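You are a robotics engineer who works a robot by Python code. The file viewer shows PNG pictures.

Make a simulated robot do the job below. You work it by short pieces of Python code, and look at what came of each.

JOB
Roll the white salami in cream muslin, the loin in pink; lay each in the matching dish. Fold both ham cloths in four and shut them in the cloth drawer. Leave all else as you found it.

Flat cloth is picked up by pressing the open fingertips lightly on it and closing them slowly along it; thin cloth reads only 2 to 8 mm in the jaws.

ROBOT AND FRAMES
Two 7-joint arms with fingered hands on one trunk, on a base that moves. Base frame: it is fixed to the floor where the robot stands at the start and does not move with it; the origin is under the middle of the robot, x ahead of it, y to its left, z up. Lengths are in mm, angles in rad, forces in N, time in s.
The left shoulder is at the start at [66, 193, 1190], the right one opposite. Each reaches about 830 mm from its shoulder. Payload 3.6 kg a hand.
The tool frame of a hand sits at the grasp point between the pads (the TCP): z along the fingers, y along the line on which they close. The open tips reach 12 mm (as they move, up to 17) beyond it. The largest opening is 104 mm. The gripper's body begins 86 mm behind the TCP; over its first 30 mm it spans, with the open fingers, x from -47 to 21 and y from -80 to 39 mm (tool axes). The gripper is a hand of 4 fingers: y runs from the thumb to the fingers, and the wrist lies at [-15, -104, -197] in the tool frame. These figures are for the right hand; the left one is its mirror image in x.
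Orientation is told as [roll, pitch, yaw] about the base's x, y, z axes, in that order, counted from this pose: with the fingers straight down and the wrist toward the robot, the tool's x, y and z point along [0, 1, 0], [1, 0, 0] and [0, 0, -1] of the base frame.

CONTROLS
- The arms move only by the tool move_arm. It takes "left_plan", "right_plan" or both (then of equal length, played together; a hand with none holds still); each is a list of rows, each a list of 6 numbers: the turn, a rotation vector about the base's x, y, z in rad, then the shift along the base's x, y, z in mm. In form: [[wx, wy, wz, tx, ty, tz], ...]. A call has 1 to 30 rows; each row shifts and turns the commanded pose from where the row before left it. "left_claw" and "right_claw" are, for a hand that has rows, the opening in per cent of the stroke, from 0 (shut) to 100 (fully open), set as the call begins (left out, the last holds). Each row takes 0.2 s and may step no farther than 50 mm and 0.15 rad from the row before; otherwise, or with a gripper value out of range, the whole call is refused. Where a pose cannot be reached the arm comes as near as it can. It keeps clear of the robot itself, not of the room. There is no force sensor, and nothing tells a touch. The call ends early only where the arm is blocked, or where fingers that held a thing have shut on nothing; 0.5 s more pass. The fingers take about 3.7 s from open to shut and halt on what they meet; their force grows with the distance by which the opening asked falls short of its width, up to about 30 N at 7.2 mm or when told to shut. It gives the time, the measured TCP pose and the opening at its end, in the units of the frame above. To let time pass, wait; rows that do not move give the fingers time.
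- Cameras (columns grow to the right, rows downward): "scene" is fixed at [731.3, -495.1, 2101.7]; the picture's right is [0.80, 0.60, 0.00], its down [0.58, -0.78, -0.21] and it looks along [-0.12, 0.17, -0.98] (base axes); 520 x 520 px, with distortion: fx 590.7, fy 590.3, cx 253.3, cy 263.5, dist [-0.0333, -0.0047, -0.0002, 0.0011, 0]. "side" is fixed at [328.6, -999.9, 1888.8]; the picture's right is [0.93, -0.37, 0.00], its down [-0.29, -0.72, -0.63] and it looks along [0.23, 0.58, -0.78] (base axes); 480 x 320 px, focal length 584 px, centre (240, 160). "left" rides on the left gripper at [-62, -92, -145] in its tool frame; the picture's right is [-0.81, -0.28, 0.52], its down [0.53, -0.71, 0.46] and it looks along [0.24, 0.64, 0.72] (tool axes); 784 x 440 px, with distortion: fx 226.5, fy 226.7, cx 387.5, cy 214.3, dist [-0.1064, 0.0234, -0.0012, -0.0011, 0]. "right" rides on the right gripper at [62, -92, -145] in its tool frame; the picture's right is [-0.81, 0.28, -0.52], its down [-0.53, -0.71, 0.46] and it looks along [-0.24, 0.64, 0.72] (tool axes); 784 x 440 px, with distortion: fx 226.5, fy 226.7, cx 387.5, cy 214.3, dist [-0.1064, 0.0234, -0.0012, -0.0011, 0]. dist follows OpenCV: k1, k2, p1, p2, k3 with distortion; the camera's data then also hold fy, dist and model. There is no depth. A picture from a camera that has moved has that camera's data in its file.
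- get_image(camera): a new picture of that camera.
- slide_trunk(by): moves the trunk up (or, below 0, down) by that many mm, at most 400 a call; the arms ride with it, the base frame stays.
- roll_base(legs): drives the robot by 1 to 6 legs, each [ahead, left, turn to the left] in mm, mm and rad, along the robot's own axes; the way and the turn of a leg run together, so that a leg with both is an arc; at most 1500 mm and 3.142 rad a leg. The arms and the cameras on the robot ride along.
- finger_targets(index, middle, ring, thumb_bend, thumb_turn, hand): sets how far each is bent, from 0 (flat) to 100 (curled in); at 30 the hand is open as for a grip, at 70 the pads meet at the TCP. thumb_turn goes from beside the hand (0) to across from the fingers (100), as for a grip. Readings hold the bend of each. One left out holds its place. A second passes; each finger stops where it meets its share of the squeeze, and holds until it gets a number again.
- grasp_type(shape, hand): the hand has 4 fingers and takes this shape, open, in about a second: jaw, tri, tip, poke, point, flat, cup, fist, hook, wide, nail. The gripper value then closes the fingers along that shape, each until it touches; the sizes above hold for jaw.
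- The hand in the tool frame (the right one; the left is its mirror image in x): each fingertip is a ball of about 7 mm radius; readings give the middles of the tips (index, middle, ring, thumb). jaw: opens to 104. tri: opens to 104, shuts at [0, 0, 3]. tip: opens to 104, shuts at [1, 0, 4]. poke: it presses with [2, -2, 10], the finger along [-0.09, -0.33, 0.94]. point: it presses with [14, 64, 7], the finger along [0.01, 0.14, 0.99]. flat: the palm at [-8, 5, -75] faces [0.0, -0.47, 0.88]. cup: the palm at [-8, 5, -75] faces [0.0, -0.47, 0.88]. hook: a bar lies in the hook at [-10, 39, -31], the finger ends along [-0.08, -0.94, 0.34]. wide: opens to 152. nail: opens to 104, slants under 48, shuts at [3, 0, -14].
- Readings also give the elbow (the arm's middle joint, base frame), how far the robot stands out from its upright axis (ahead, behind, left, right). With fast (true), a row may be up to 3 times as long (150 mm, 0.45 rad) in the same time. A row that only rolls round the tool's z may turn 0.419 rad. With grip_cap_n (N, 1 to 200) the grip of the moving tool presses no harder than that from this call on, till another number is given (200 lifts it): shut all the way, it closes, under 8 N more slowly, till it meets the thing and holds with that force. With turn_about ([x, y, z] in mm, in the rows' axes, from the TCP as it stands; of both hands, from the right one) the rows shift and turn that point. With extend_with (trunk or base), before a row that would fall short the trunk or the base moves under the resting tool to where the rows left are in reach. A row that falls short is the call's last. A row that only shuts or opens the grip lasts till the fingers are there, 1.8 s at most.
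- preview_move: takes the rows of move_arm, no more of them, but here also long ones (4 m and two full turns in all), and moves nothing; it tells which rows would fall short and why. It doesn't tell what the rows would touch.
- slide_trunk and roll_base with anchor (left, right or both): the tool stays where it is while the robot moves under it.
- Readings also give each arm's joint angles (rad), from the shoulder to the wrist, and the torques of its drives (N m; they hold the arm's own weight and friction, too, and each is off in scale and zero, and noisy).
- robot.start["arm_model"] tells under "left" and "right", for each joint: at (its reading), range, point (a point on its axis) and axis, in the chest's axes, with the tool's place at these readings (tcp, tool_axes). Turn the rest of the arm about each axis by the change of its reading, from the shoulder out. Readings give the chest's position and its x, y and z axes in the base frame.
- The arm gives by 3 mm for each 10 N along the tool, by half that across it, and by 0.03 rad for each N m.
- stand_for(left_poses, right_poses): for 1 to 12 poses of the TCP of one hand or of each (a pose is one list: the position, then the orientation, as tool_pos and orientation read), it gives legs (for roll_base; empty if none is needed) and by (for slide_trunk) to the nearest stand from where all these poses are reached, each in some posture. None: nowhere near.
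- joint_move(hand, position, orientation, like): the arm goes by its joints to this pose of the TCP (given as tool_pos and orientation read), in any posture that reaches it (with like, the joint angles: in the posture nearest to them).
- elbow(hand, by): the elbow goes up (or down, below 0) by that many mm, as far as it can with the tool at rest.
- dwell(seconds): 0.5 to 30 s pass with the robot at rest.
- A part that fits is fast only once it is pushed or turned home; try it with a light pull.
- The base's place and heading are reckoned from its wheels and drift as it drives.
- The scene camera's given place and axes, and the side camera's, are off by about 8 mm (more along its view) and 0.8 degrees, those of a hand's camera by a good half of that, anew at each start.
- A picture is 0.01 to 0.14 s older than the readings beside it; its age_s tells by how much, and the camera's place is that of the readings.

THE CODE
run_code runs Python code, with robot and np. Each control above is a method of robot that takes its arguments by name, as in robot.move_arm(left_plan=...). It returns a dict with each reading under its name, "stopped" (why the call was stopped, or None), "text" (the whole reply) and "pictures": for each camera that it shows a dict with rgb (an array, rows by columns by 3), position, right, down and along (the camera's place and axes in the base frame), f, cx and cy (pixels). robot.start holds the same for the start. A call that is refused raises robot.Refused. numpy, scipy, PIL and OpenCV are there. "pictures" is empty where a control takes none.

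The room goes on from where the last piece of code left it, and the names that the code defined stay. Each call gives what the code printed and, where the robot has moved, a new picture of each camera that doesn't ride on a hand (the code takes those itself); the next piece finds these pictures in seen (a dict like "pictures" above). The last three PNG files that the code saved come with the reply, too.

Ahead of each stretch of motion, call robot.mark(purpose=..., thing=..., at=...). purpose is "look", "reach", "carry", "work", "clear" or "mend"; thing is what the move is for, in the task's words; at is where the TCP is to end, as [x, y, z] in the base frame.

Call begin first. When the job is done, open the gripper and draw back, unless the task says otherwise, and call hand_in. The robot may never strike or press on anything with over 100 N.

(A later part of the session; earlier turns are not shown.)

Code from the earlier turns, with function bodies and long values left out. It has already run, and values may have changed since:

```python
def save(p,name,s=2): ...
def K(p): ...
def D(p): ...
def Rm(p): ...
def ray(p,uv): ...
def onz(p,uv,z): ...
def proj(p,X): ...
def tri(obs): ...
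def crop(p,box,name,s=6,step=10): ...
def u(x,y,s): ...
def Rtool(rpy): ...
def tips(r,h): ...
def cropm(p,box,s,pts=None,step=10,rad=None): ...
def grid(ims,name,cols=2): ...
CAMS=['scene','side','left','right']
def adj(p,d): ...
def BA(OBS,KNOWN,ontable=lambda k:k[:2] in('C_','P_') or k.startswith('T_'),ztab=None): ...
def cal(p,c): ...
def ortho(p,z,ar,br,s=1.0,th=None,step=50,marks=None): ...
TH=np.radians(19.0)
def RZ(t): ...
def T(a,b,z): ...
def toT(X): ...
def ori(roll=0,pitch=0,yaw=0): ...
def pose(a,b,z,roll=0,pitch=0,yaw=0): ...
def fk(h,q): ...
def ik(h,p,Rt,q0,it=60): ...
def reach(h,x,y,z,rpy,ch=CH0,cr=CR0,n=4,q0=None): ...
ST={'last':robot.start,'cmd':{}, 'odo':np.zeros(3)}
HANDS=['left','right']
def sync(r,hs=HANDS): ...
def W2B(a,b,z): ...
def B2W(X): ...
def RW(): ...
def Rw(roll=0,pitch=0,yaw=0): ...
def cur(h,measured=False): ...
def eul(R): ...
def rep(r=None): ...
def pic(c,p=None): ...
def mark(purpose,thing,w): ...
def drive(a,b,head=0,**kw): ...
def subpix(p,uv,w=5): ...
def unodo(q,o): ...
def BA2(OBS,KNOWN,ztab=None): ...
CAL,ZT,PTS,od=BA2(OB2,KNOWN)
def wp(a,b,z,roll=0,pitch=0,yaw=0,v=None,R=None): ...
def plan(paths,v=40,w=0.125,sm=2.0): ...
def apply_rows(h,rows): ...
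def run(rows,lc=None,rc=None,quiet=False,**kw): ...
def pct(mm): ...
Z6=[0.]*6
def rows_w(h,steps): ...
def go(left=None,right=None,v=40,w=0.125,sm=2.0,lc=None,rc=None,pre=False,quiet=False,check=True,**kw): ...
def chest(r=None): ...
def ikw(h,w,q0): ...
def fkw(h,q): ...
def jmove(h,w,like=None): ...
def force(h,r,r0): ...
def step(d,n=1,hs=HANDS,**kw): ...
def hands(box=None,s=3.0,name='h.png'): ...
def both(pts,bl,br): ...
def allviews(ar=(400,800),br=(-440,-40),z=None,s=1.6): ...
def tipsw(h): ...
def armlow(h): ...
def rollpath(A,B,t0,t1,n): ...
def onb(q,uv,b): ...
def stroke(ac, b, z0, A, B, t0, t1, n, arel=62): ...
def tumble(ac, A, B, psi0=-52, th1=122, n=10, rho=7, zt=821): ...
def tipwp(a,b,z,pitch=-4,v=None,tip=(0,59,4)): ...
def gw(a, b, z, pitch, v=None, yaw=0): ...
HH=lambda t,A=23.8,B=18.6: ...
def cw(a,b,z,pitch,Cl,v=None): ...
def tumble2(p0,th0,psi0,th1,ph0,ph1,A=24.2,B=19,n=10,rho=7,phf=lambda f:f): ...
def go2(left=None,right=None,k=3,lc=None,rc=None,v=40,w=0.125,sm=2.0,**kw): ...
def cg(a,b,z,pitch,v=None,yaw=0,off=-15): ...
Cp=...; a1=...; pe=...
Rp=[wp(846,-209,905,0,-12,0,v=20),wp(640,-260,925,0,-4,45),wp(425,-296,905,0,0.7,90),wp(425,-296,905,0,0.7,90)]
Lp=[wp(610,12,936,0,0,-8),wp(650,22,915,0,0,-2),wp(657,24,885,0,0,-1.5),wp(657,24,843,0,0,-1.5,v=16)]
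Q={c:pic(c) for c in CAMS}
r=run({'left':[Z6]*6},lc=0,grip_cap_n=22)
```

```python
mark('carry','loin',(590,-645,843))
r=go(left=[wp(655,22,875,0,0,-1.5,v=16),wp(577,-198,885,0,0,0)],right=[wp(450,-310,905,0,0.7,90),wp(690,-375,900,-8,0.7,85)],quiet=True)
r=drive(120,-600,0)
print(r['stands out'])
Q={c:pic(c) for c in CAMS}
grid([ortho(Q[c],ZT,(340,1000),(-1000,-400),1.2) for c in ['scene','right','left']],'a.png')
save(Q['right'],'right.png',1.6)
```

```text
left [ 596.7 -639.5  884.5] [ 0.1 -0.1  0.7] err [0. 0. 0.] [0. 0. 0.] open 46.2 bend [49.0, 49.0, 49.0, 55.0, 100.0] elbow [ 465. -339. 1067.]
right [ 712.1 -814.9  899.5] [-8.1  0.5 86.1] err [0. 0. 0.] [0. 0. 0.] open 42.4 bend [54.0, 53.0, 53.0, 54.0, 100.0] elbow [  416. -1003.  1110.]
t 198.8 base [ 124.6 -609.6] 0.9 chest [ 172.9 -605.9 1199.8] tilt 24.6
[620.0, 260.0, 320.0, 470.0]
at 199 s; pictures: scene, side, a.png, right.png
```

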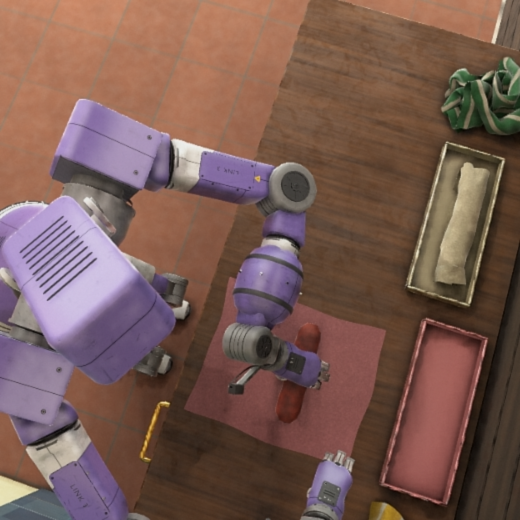

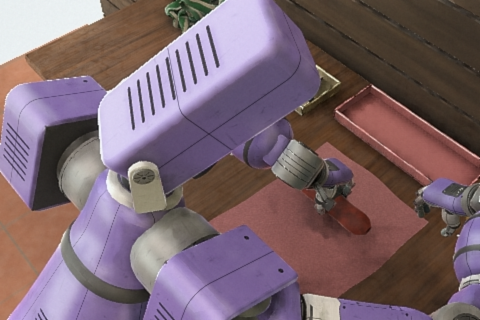

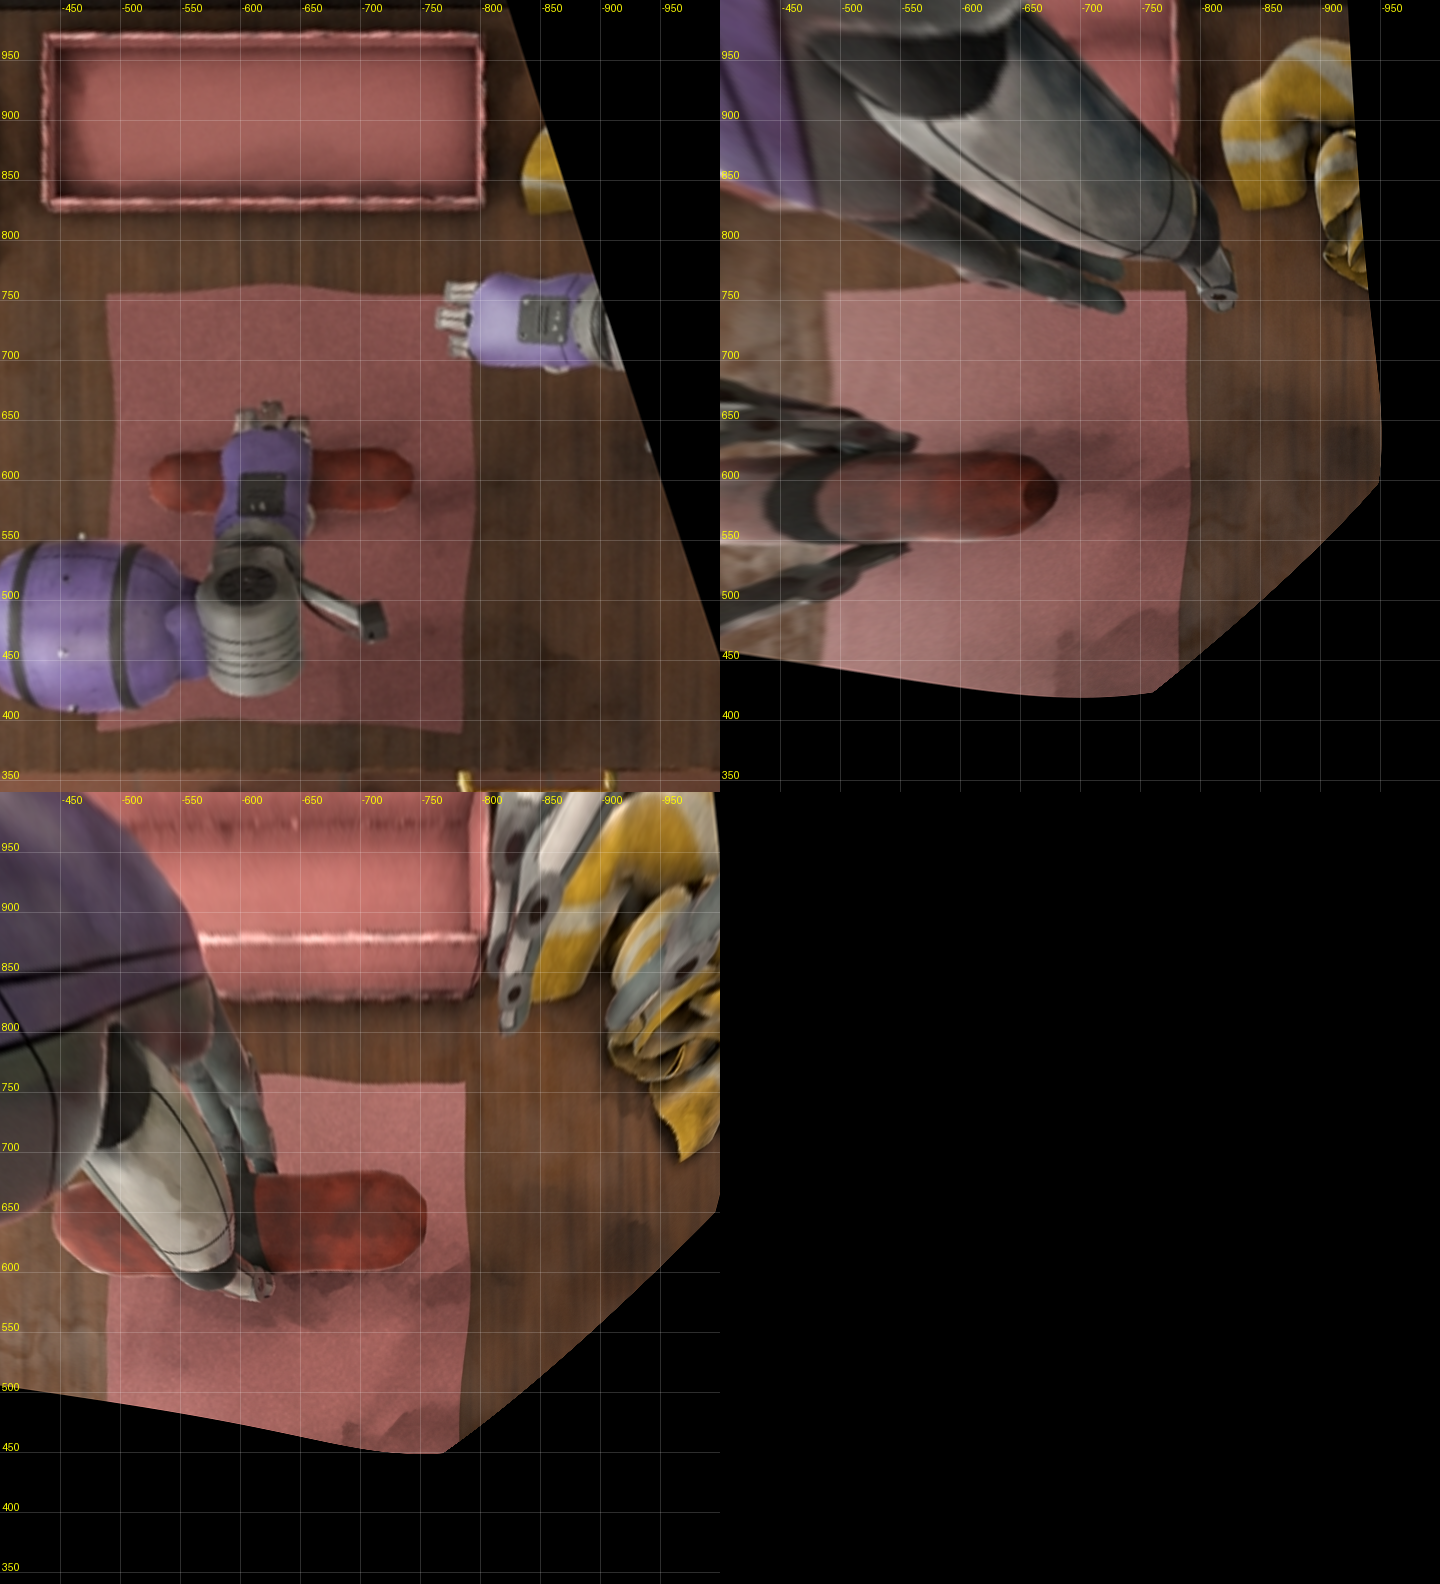

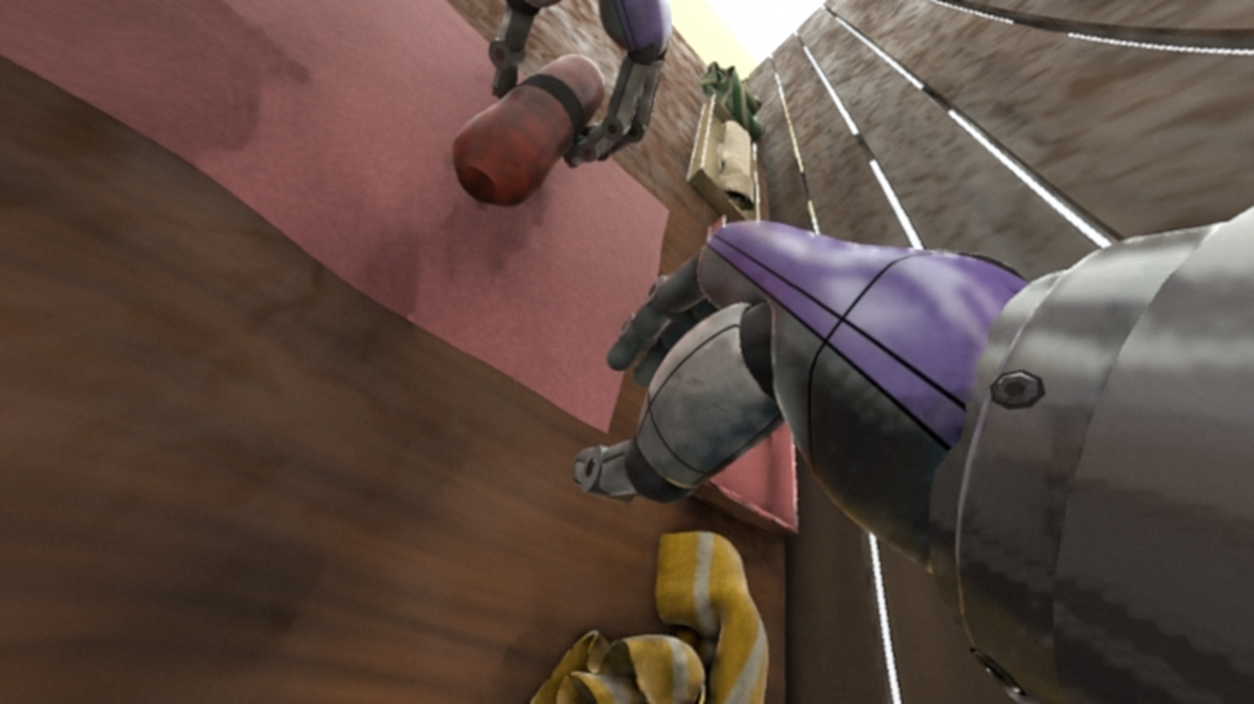

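```python
r=go(left=[wp(591,-644,862,0,0,0,v=14),wp(591,-644,842.5,0,0,0,v=10)],quiet=True)
r=run({'left':[Z6]*4},lc=74,quiet=True)
Lp=[wp(591,-644,897,0,0,0,v=25),wp(733,-529,900,0,0.7,-90),wp(733,-529,850,0,0.7,-90,v=20)]
Rp=[wp(716,-800,898,-6,0.7,87),wp(733,-747,890,0,0.7,90),wp(733,-747,850,0,0.7,90,v=20)]
mark('reach','pink muslin',(733,-747,830))
ok=go(left=Lp+[wp(733,-529,828,0,0.7,-90)],right=Rp+[wp(733,-747,828,0,0.7,90)],pre=True)
if ok:
    r=go2(left=Lp,right=Rp,k=4,lc=41)
    Q={c:pic(c) for c in CAMS}
    grid([ortho(Q[c],ZT+1,(540,800),(-820,-460),2.0,step=20,marks=np.vstack([tipsw('left'),tipsw('right')])) for c in ['left','right','scene']],'a.png')
```

```text
20 rows: every row is in reach
20 rows: every row is in reach
left [ 732.9 -529.1  849.4] [  0.    0.5 -89.9] err [-0.1 -0.1 -0.6] [-0.2 -0.   0.1] open 42.9 bend [54.0, 54.0, 53.0, 53.0, 100.0] elbow [ 477. -338. 1098.]
right [ 732.6 -748.4  850. ] [ 0.   0.9 89.7] err [-0.4 -1.4 -0. ] [-0.2  0.  -0.3] open 42.4 bend [54.0, 53.0, 53.0, 54.0, 100.0] elbow [ 468. -913. 1091.]
t 207.3 base [ 124.6 -609.9] 0.9 chest [ 172.8 -606.6 1199.8] tilt 24.6
at 207 s; pictures: scene, side, a.png
```

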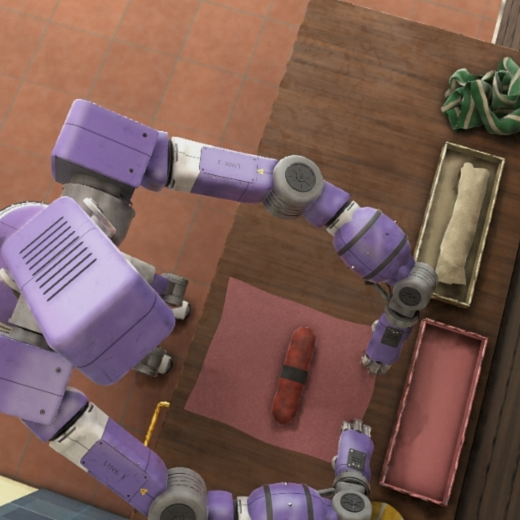

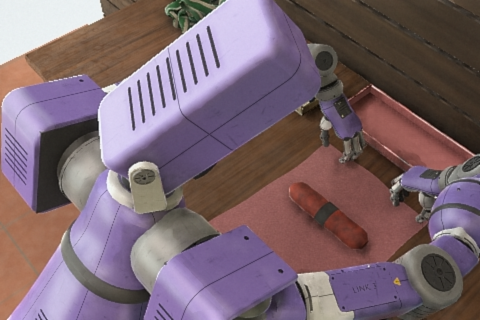

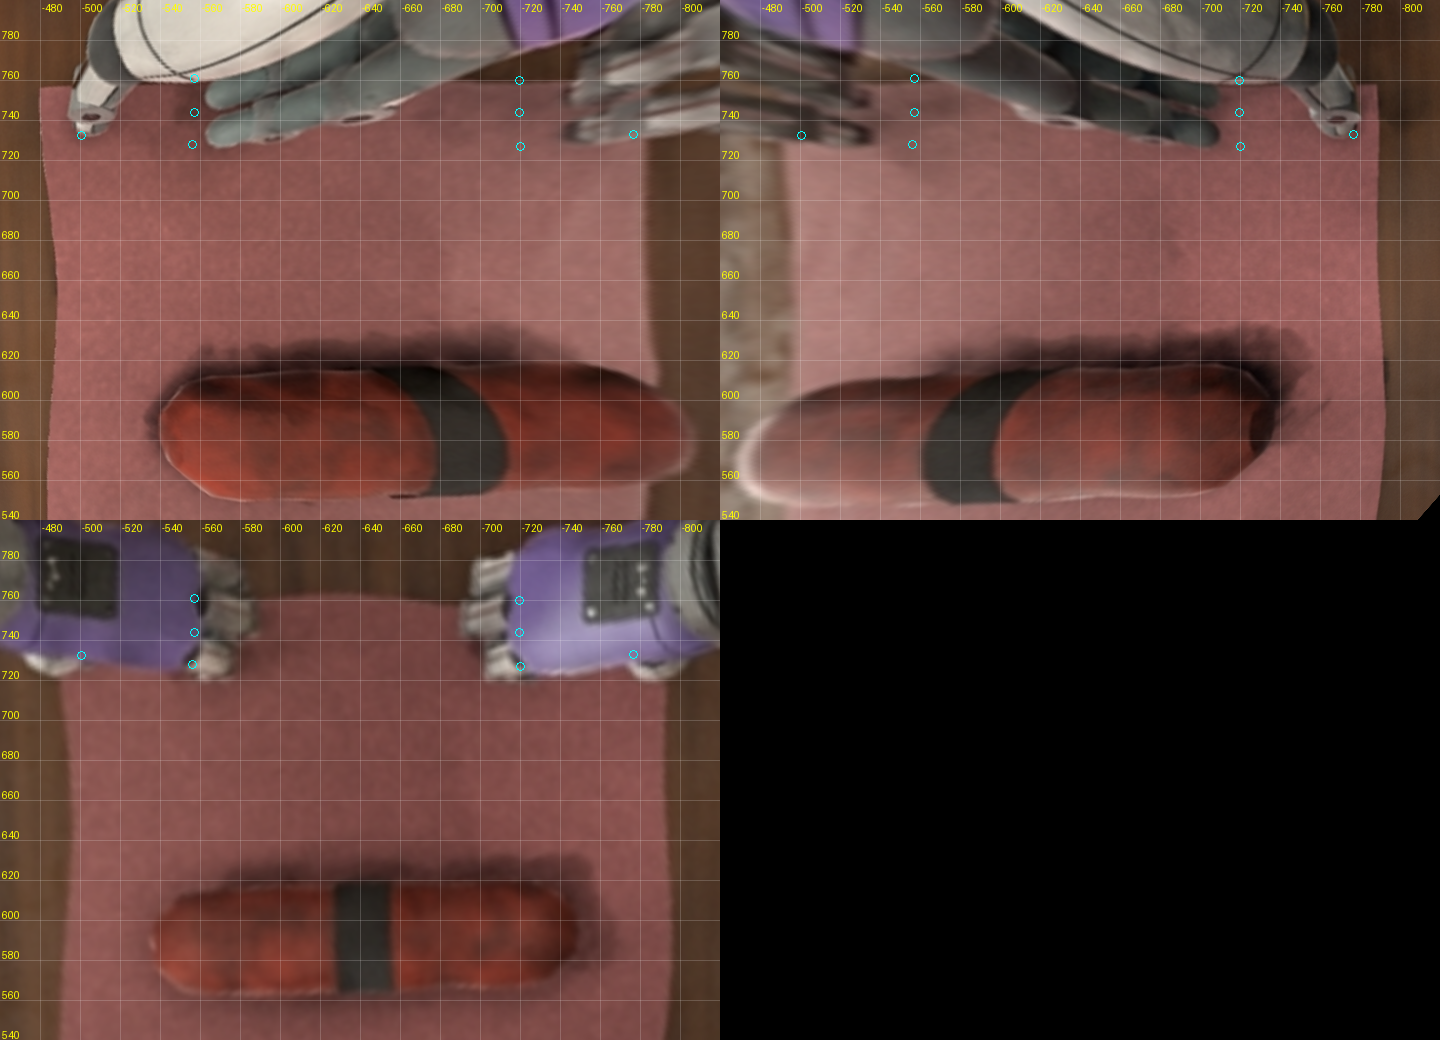

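```python
def fixodo(da,db): ST['odo']=ST['odo']+np.r_[(RZ(TH)@np.array([da,db,0]))[:2],0]
fixodo(2.5,5)
def tipview(name='h.png',s=4):
    Q={c:pic(c) for c in HANDS}
    grid([cropm(Q['left'],(310,170,490,340),s,step=20),cropm(Q['right'],(290,170,470,340),s,step=20)],name);return Q
r=go(left=[wp(732,-532,837,0,0.7,-90,v=10),wp(732,-532,828.5,0,0.7,-90,v=5)],right=[wp(732,-749,837,0,0.7,90,v=10),wp(732,-749,828.5,0,0.7,90,v=5)],sm=1.2)
r=run({'left':rows_w('left',[(0,-1.8,0)]*7+[(0,0,0)]*2),'right':rows_w('right',[(0,1.8,0)]*7+[(0,0,0)]*2)},lc=0,rc=0,grip_cap_n=200)
print(r['left_fingertips'],r['right_fingertips'])
Q=tipview()
```

```text
left [ 732.2 -533.2  831.9] [  0.1   0.3 -89.9] err [ 0.2 -1.2  3.4] [-0.4 -0.1  0.1] open 42.9 bend [54.0, 54.0, 53.0, 53.0, 100.0] elbow [ 475. -355. 1090.]
right [ 731.7 -749.7  831.6] [-0.2  0.8 89.8] err [-0.3 -0.7  3.1] [-0.1 -0.2 -0.2] open 42.7 bend [54.0, 54.0, 53.0, 54.0, 100.0] elbow [ 468. -906. 1083.]
t 208.7 base [ 122.1 -614.9] 0.9 chest [ 169.2 -611.6 1199.9] tilt 24.5
left [ 732.3 -547.2  833.3] [  0.1   0.1 -89.9] err [ 0.3 -2.6  4.8] [-0.6 -0.1  0.1] open 0.0 bend [67.0, 70.0, 72.0, 70.0, 100.0] elbow [ 476. -362. 1090.]
right [ 731.4 -734.7  832.2] [-0.2  0.4 89.8] err [-0.6  1.7  3.7] [ 0.3 -0.2 -0.2] open 0.0 bend [66.0, 71.0, 72.0, 68.0, 100.0] elbow [ 468. -901. 1082.]
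t 211.0 base [ 122.1 -614.9] 0.9 chest [ 169.4 -611.6 1199.8] tilt 24.5
[[-5.9, 9.2, 5.0], [11.1, 4.0, 4.5], [28.0, -0.8, -0.6], [-0.5, -7.9, 4.1]] [[5.7, 11.1, 5.2], [-11.0, 2.8, 3.0], [-27.1, -0.6, -0.3], [0.0, -10.5, 2.6]]
at 212 s; pictures: scene, side, h.png
```

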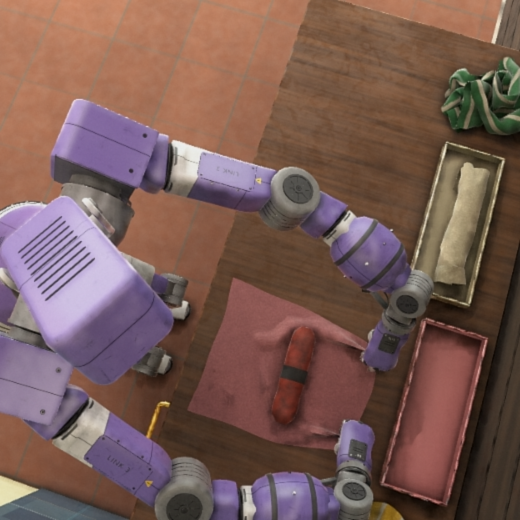

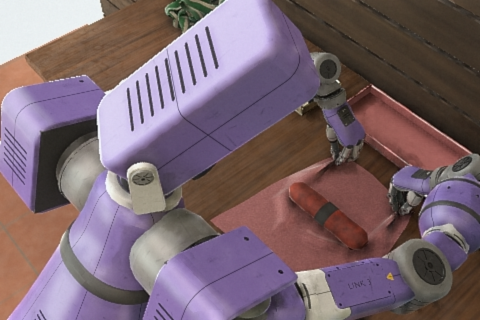

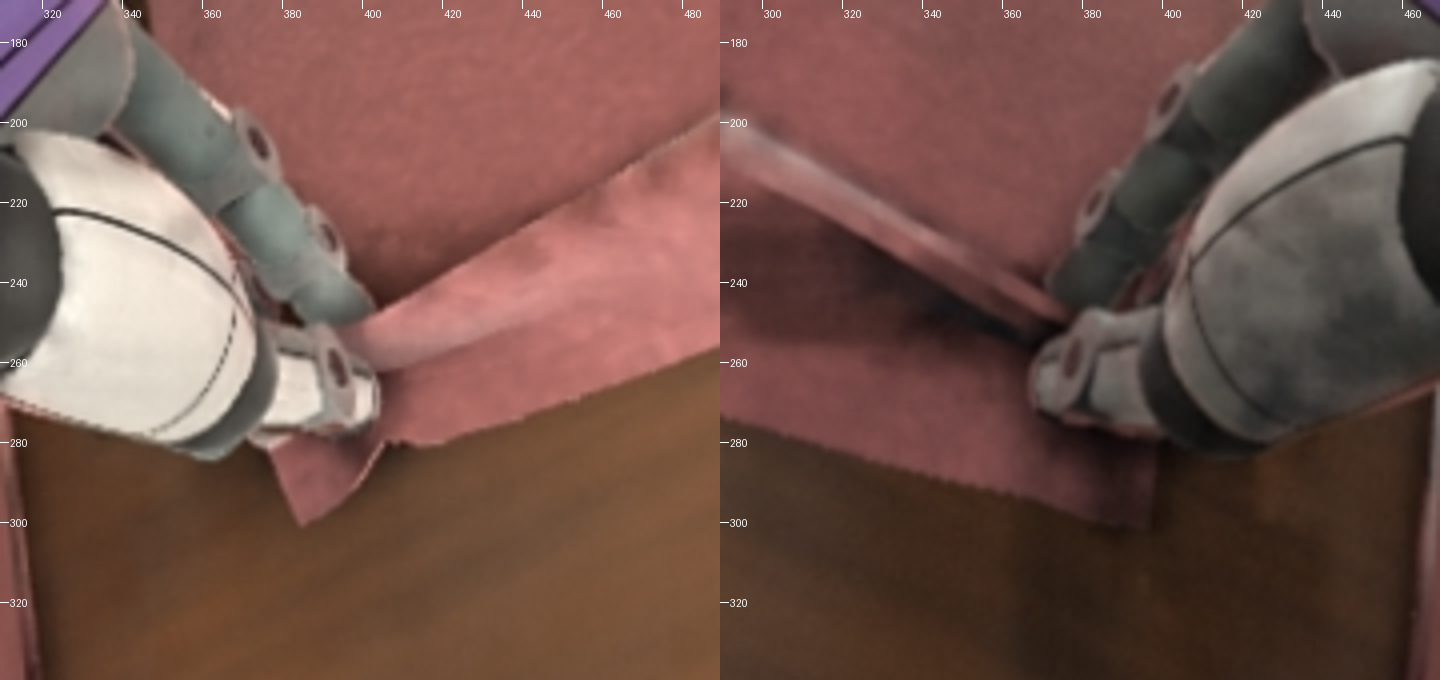

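```python
mark('work','pink muslin',(530,-736,845))
Pth=both([(727,860,0,15),(695,910,-3,25),(630,942,-7,27),(570,930,-11,25),(532,885,-14,22),(529,845,-15,14)],-545,-737)
r=go(**Pth)
Q=allviews((380,780),(-840,-440),z=ZT+21)
```

```text
left [ 527.8 -546.2  848.2] [ 15.6  -0.4 -90.2] err [-1.2 -1.2  3.2] [-0.4 -0.6 -0.2] open 0.0 bend [68.0, 70.0, 73.0, 70.0, 100.0] elbow [ 366. -184. 1090.]
right [ 527.  -736.4  849.2] [-15.6  -0.4  89.9] err [-2.   0.6  4.2] [ 0.4 -0.6 -0.1] open 0.0 bend [68.0, 72.0, 74.0, 70.0, 100.0] elbow [  323. -1073.  1098.]
t 216.1 base [ 122.1 -614.8] 0.9 chest [ 169.1 -611.4 1199.5] tilt 24.5
at 216 s; pictures: scene, side, a.png, h.png
```

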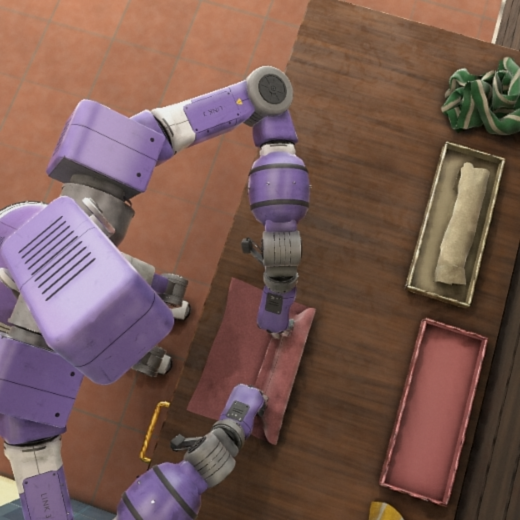

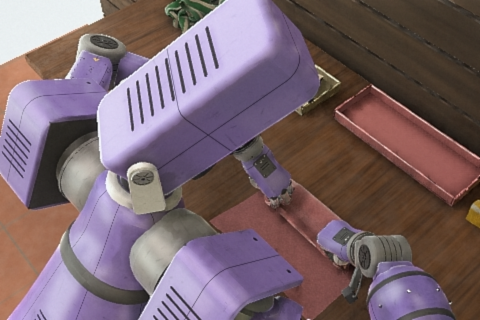

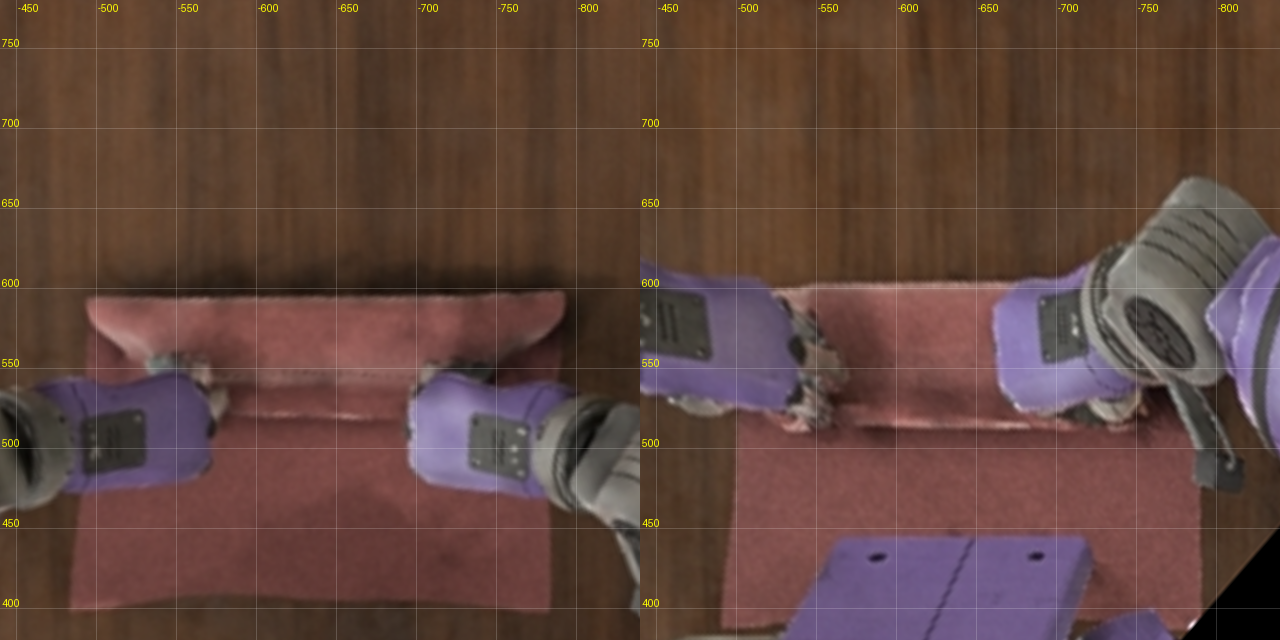

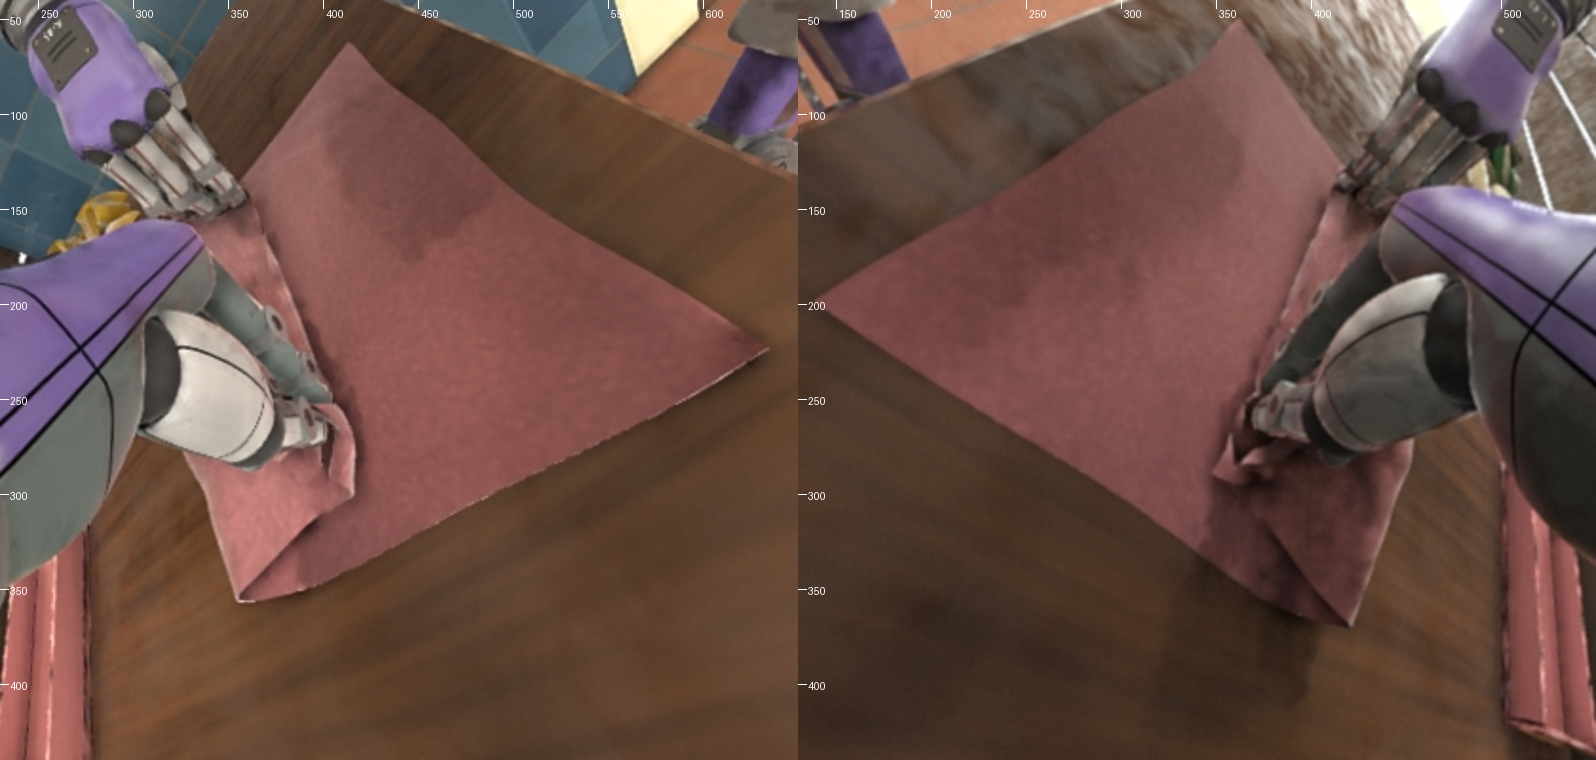

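```python
mark('reach','pink muslin',(416,-741,830))
r=run({'left':rows_w('left',[(-1,0,3),(-2,1.5,1),(-2,2,0),(-1,2,0)]),'right':rows_w('right',[(-1,0,3),(-2,-1.5,1),(-2,-2,0),(-1,-2,0)])},lc=41,rc=41,quiet=True)
Lp=[wp(512,-532,878,12,0.7,-90,v=16),wp(445,-524,872,3,0.7,-90,v=25),wp(418,-524,850,0,0.7,-90,v=16)]
Rp=[wp(512,-750,878,-12,0.7,90,v=16),wp(445,-741,872,-3,0.7,90,v=25),wp(418,-741,850,0,0.7,90,v=16)]
r=go(left=Lp,right=Rp)
Q={c:pic(c) for c in CAMS}
grid([ortho(Q[c],ZT+1,(360,680),(-820,-460),2.0,step=20,marks=np.vstack([tipsw('left'),tipsw('right')])) for c in ['left','right','scene','side']],'a.png')
```

```text
left [ 417.8 -523.8  849.7] [  0.3   0.6 -90.2] err [-0.2  0.2 -0.3] [-0.1 -0.3 -0.2] open 44.3 bend [53.0, 53.0, 53.0, 52.0, 100.0] elbow [ 331. -156. 1102.]
right [ 417.1 -741.8  850.1] [ 0.   0.6 90. ] err [-0.9 -0.8  0.1] [0.1 0.  0. ] open 43.5 bend [54.0, 53.0, 53.0, 53.0, 100.0] elbow [  294. -1090.  1115.]
t 219.8 base [ 122.1 -614.9] 0.9 chest [ 170.1 -611.7 1200. ] tilt 24.5
at 220 s; pictures: scene, side, a.png
```

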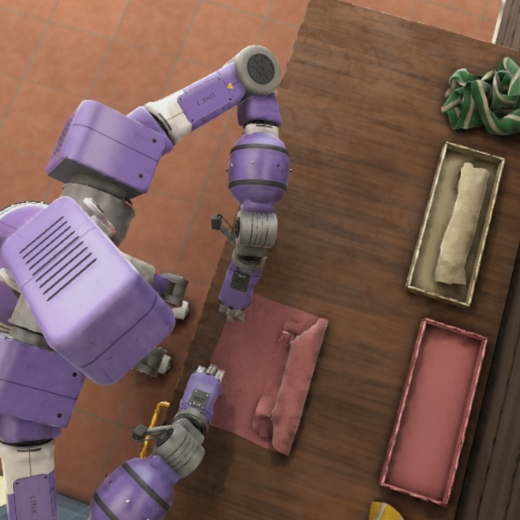

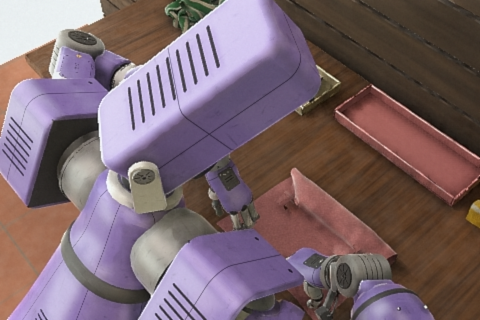

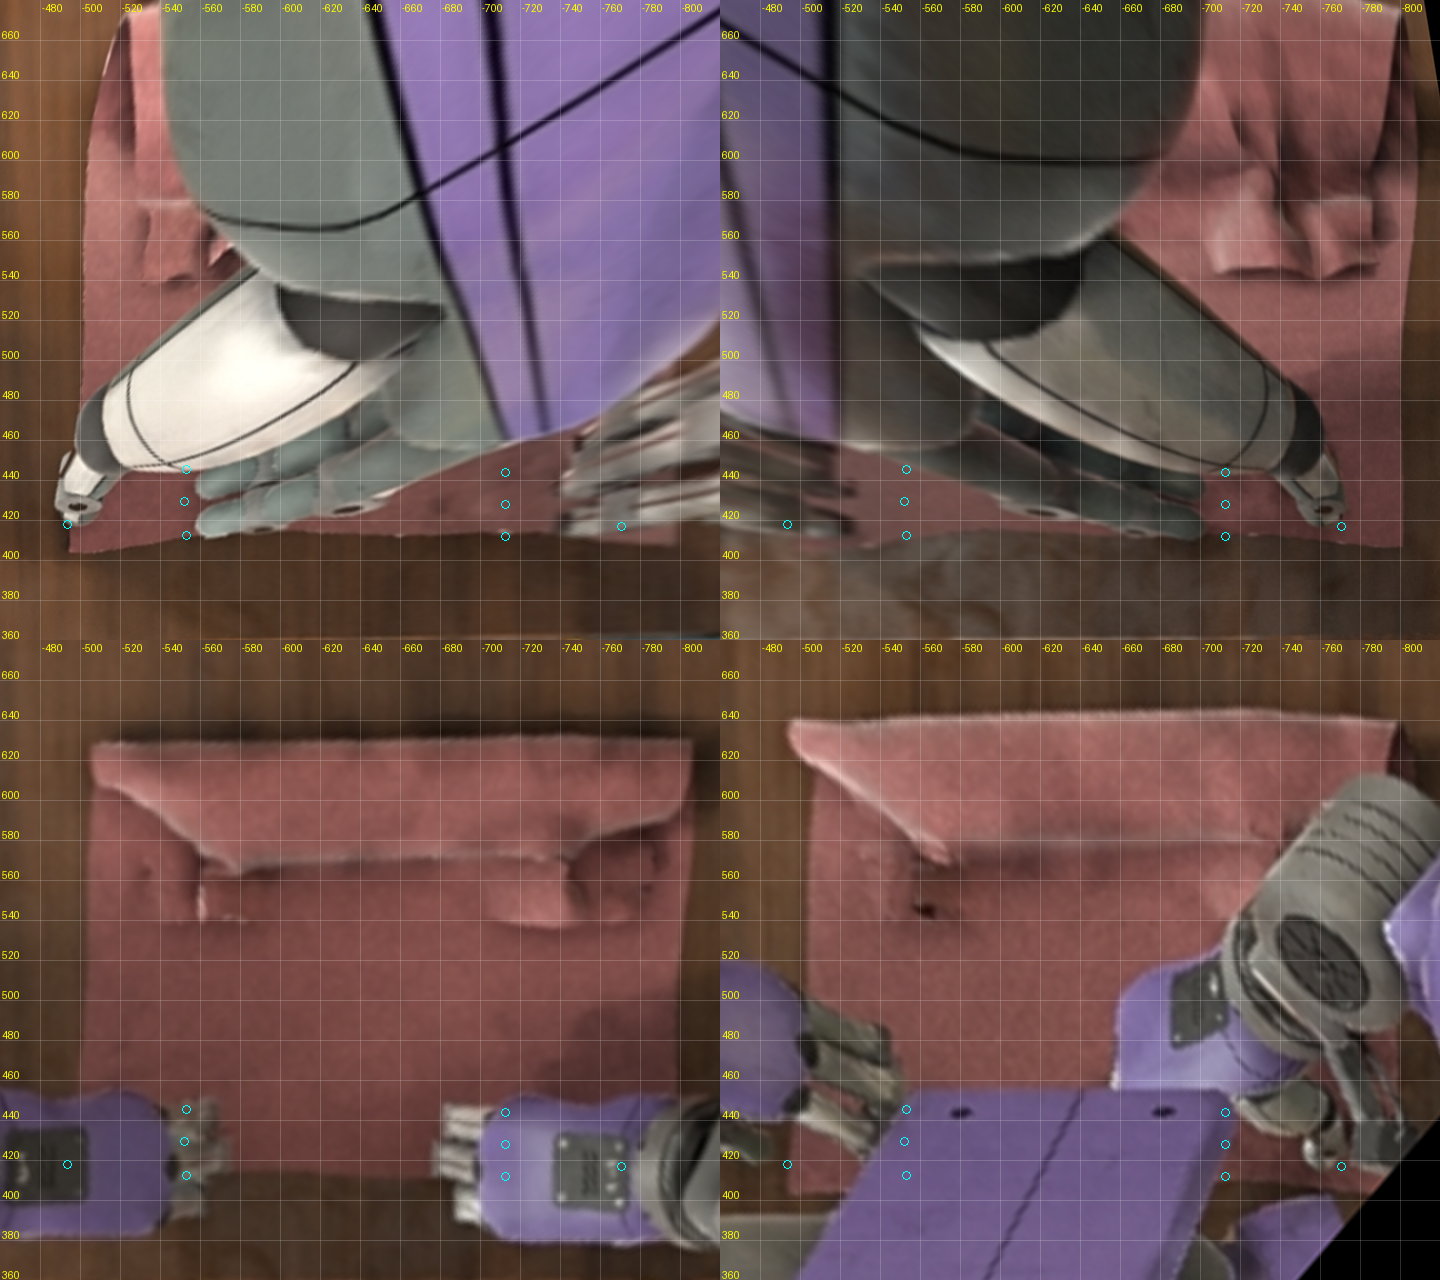

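```python
r=go(left=[wp(428,-538,840,0,0.7,-90,v=10),wp(428,-538,828.5,0,0.7,-90,v=6)],right=[wp(428,-756,840,0,0.7,90,v=10),wp(428,-756,828.5,0,0.7,90,v=6)],sm=1.2)
r=run({'left':rows_w('left',[(0,-1.8,0)]*7+[(0,0,0)]*2),'right':rows_w('right',[(0,1.8,0)]*7+[(0,0,0)]*2)},lc=0,rc=0,grip_cap_n=200)
print(r['left_fingertips'],r['right_fingertips'])
Q=tipview()
```

```text
left [ 427.6 -539.1  832. ] [  0.4   0.1 -90.2] err [-0.4 -1.1  3.5] [-0.6 -0.4 -0.2] open 44.3 bend [54.0, 54.0, 53.0, 52.0, 100.0] elbow [ 343. -169. 1087.]
right [ 427.4 -756.5  831.5] [-0.1  0.4 90. ] err [-0.6 -0.5  3. ] [ 0.3 -0.1  0. ] open 43.5 bend [54.0, 54.0, 53.0, 53.0, 100.0] elbow [  290. -1091.  1113.]
t 221.2 base [ 122.1 -614.9] 0.9 chest [ 169.5 -611.6 1200.3] tilt 24.5
left [ 428.3 -553.4  833. ] [  0.5   0.  -90.3] err [ 0.3 -2.8  4.5] [-0.7 -0.5 -0.3] open 0.0 bend [66.0, 69.0, 72.0, 71.0, 100.0] elbow [ 353. -179. 1081.]
right [ 427.4 -744.6  831.8] [-0.1  0.4 90. ] err [-0.6 -1.2  3.3] [ 0.3 -0.1  0. ] open 9.2 bend [65.0, 64.0, 71.0, 70.0, 100.0] elbow [  298. -1086.  1106.]
t 223.4 base [ 122.1 -615. ] 0.9 chest [ 169.6 -612.1 1200.1] tilt 24.5
[[-6.0, 8.6, 4.5], [12.1, 8.1, 5.1], [28.4, 0.2, -0.4], [-0.2, -7.6, 3.0]] [[6.0, 14.0, 4.2], [-10.7, 15.3, 2.6], [-27.2, 3.8, 0.4], [-0.8, -10.4, 2.3]]
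at 224 s; pictures: scene, side, h.png
```

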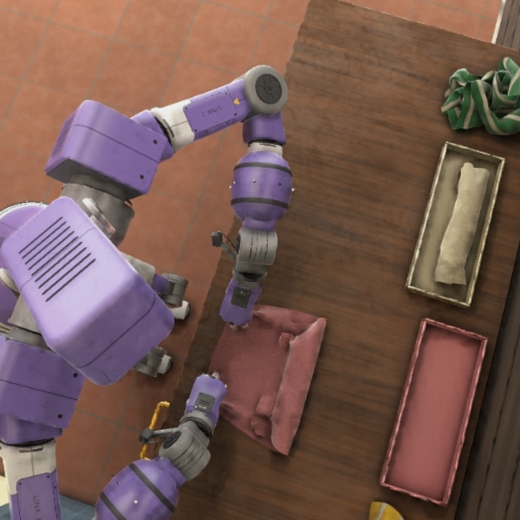

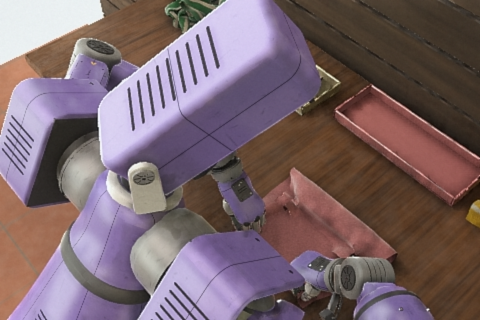

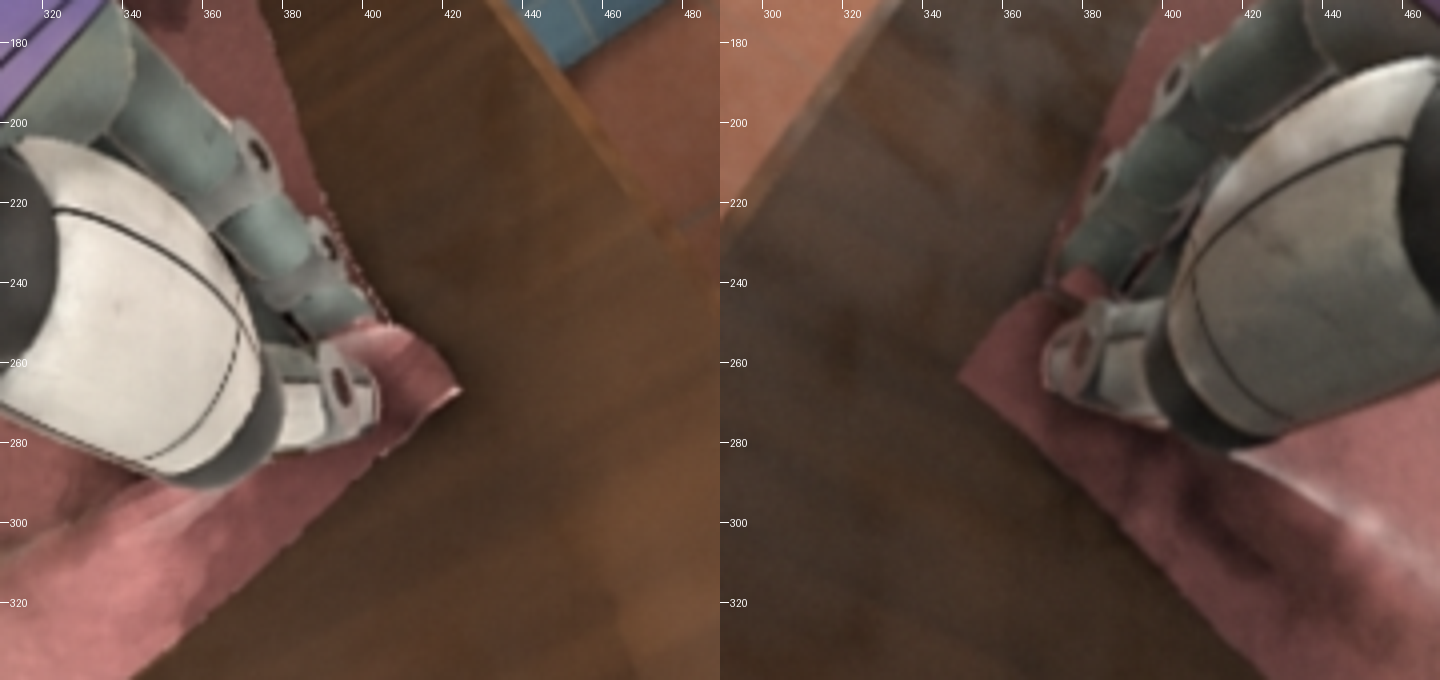

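```python
mark('work','pink muslin',(668,-748,842))
Pth=both([(434,862,0,15),(482,932,4,26),(565,962,8,28),(636,936,12,26),(670,885,15,22),(669,842,15,14)],-555,-748)
r=go(**Pth)
Q=allviews((420,820),(-850,-450),z=ZT+21)
```

```text
left [ 668.8 -555.   841.9] [-14.9   0.1 -89.9] err [-0.2 -0.  -0.1] [ 0.1 -0.1  0.1] open 0.0 bend [68.0, 70.0, 71.0, 70.0, 100.0] elbow [ 470. -345. 1085.]
right [ 668.6 -749.   842.4] [14.9 -0.1 89.9] err [-0.4 -1.   0.4] [ 0.1 -0.1 -0.1] open 4.1 bend [65.0, 69.0, 68.0, 70.0, 100.0] elbow [ 459. -927. 1083.]
t 228.9 base [ 122.1 -614.9] 0.9 chest [ 170.  -611.6 1200.4] tilt 24.5
at 229 s; pictures: scene, side, a.png, h.png
```

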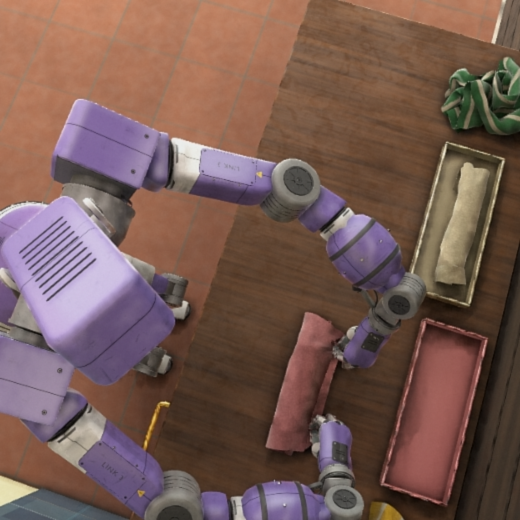

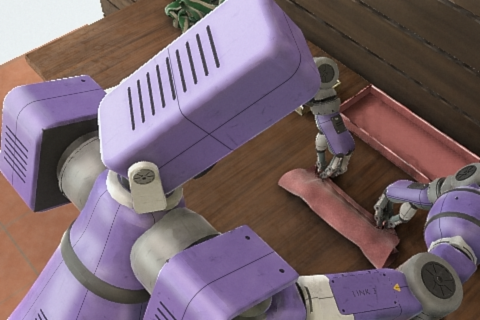

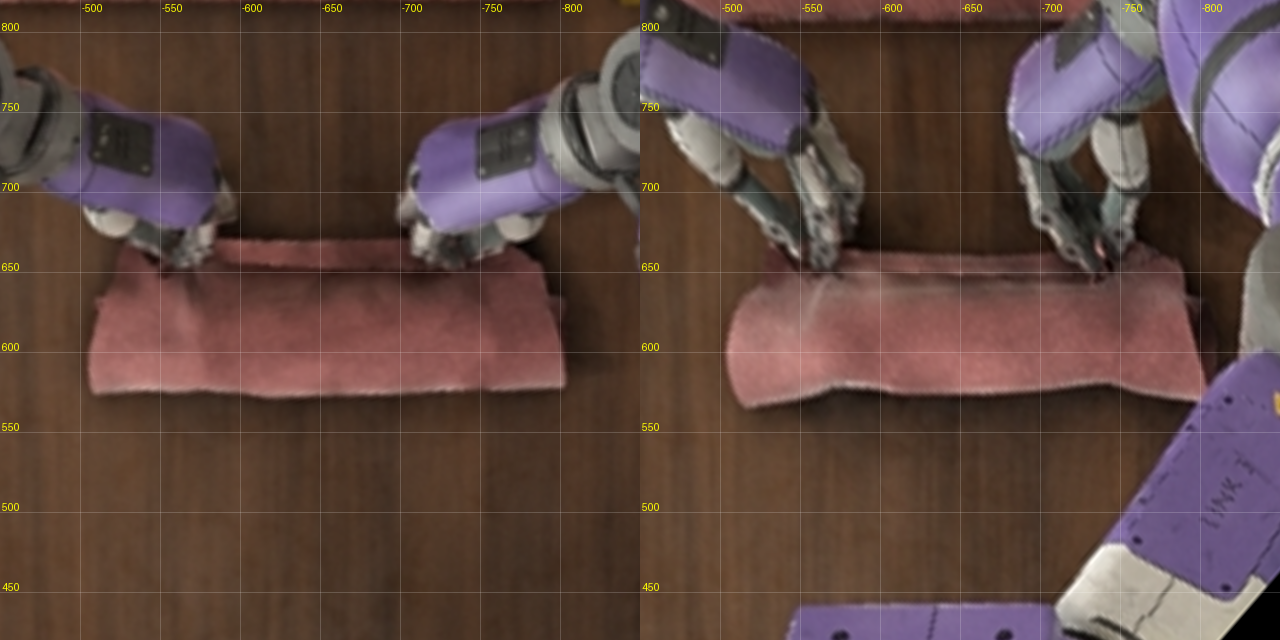

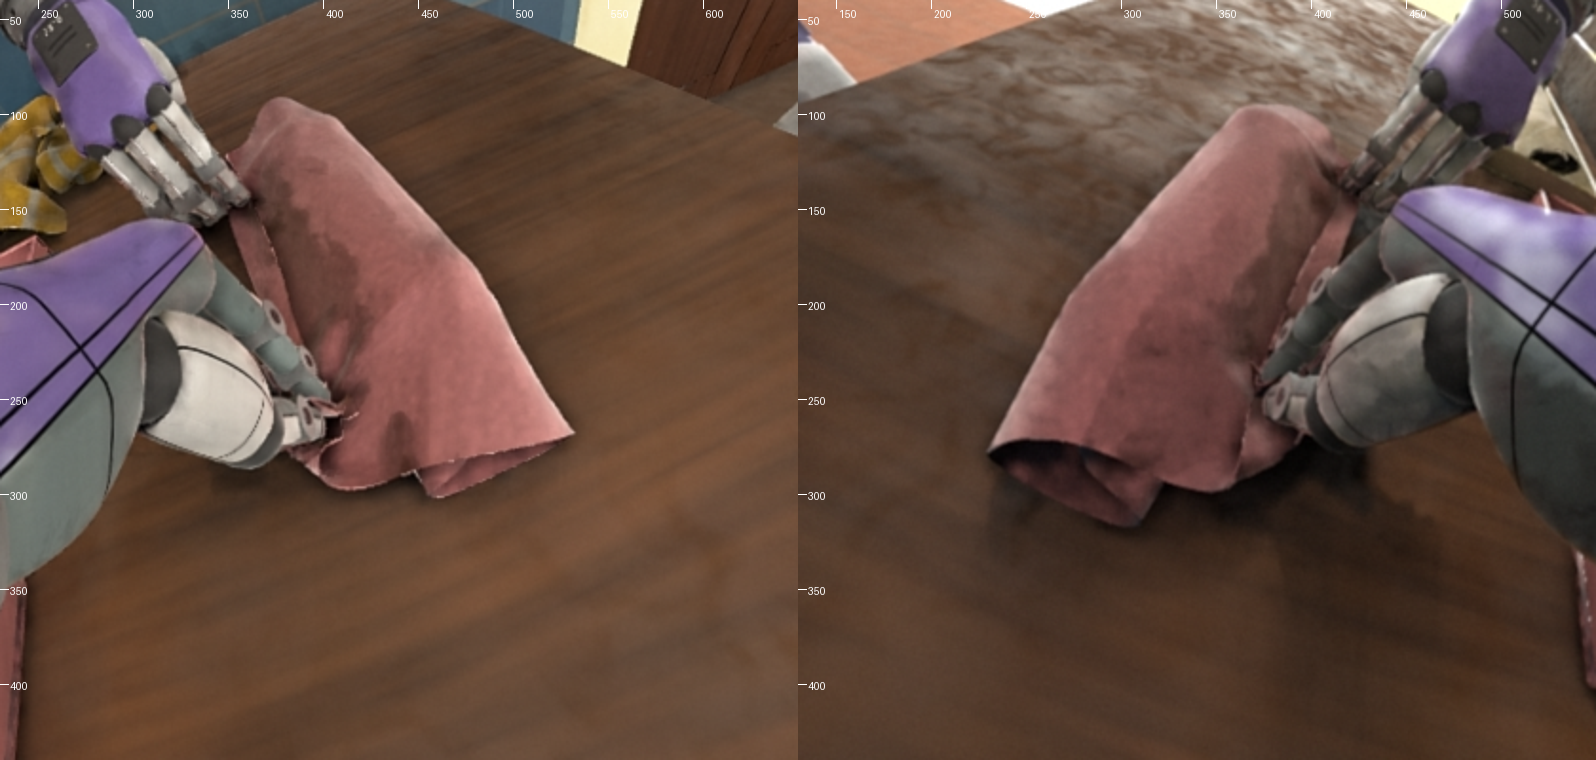

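```python
r=go(**both([(678,839,15,6)],-555,-748),sm=1,quiet=True)
mark('reach','rolled loin',(603,-660,845))
r=run({'left':rows_w('left',[(0,0,0),(0,1.5,0),(1,2,0),(1,2,0)]),'right':rows_w('right',[(0,0,0),(0,-1.5,0),(1,-2,0),(1,-2,0)])},lc=32,rc=32,quiet=True)
Lp=[wp(688,-545,878,-13,0,-90,v=18),wp(645,-600,910,-5,0,-50),wp(605,-660,895,0,0,0)]
Rp=[wp(688,-760,878,13,0,90,v=18),wp(690,-820,935,6,-3,55),wp(700,-860,975,0,-10,10)]
r=go2(left=Lp,right=Rp,k=3,lc=70,rc=70);print(r['stands out'])
Q={c:pic(c) for c in CAMS}
grid([ortho(Q[c],ZT+21,(520,740),(-850,-450),2) for c in ['scene','left','side']],'a.png')
save(Q['right'],'right.png',2)
```

```text
17 rows: every row is in reach
left [ 605.1 -660.1  895.1] [ 0.1  0.  -0.2] err [ 0.1 -0.1  0.1] [ 0.1 -0.  -0.2] open 71.8 bend [42.0, 42.0, 42.0, 43.0, 99.0] elbow [ 479. -357. 1101.]
right [ 699.5 -861.   975.3] [  0.4 -10.2  10. ] err [-0.5 -1.   0.3] [ 0.4 -0.1  0.1] open 71.0 bend [42.0, 42.0, 42.0, 44.0, 99.0] elbow [  338. -1078.  1146.]
t 236.1 base [ 122.1 -614.9] 0.9 chest [ 170.5 -611.7 1199.4] tilt 24.6
[640.0, 260.0, 300.0, 540.0]
at 236 s; pictures: scene, side, a.png, right.png
```

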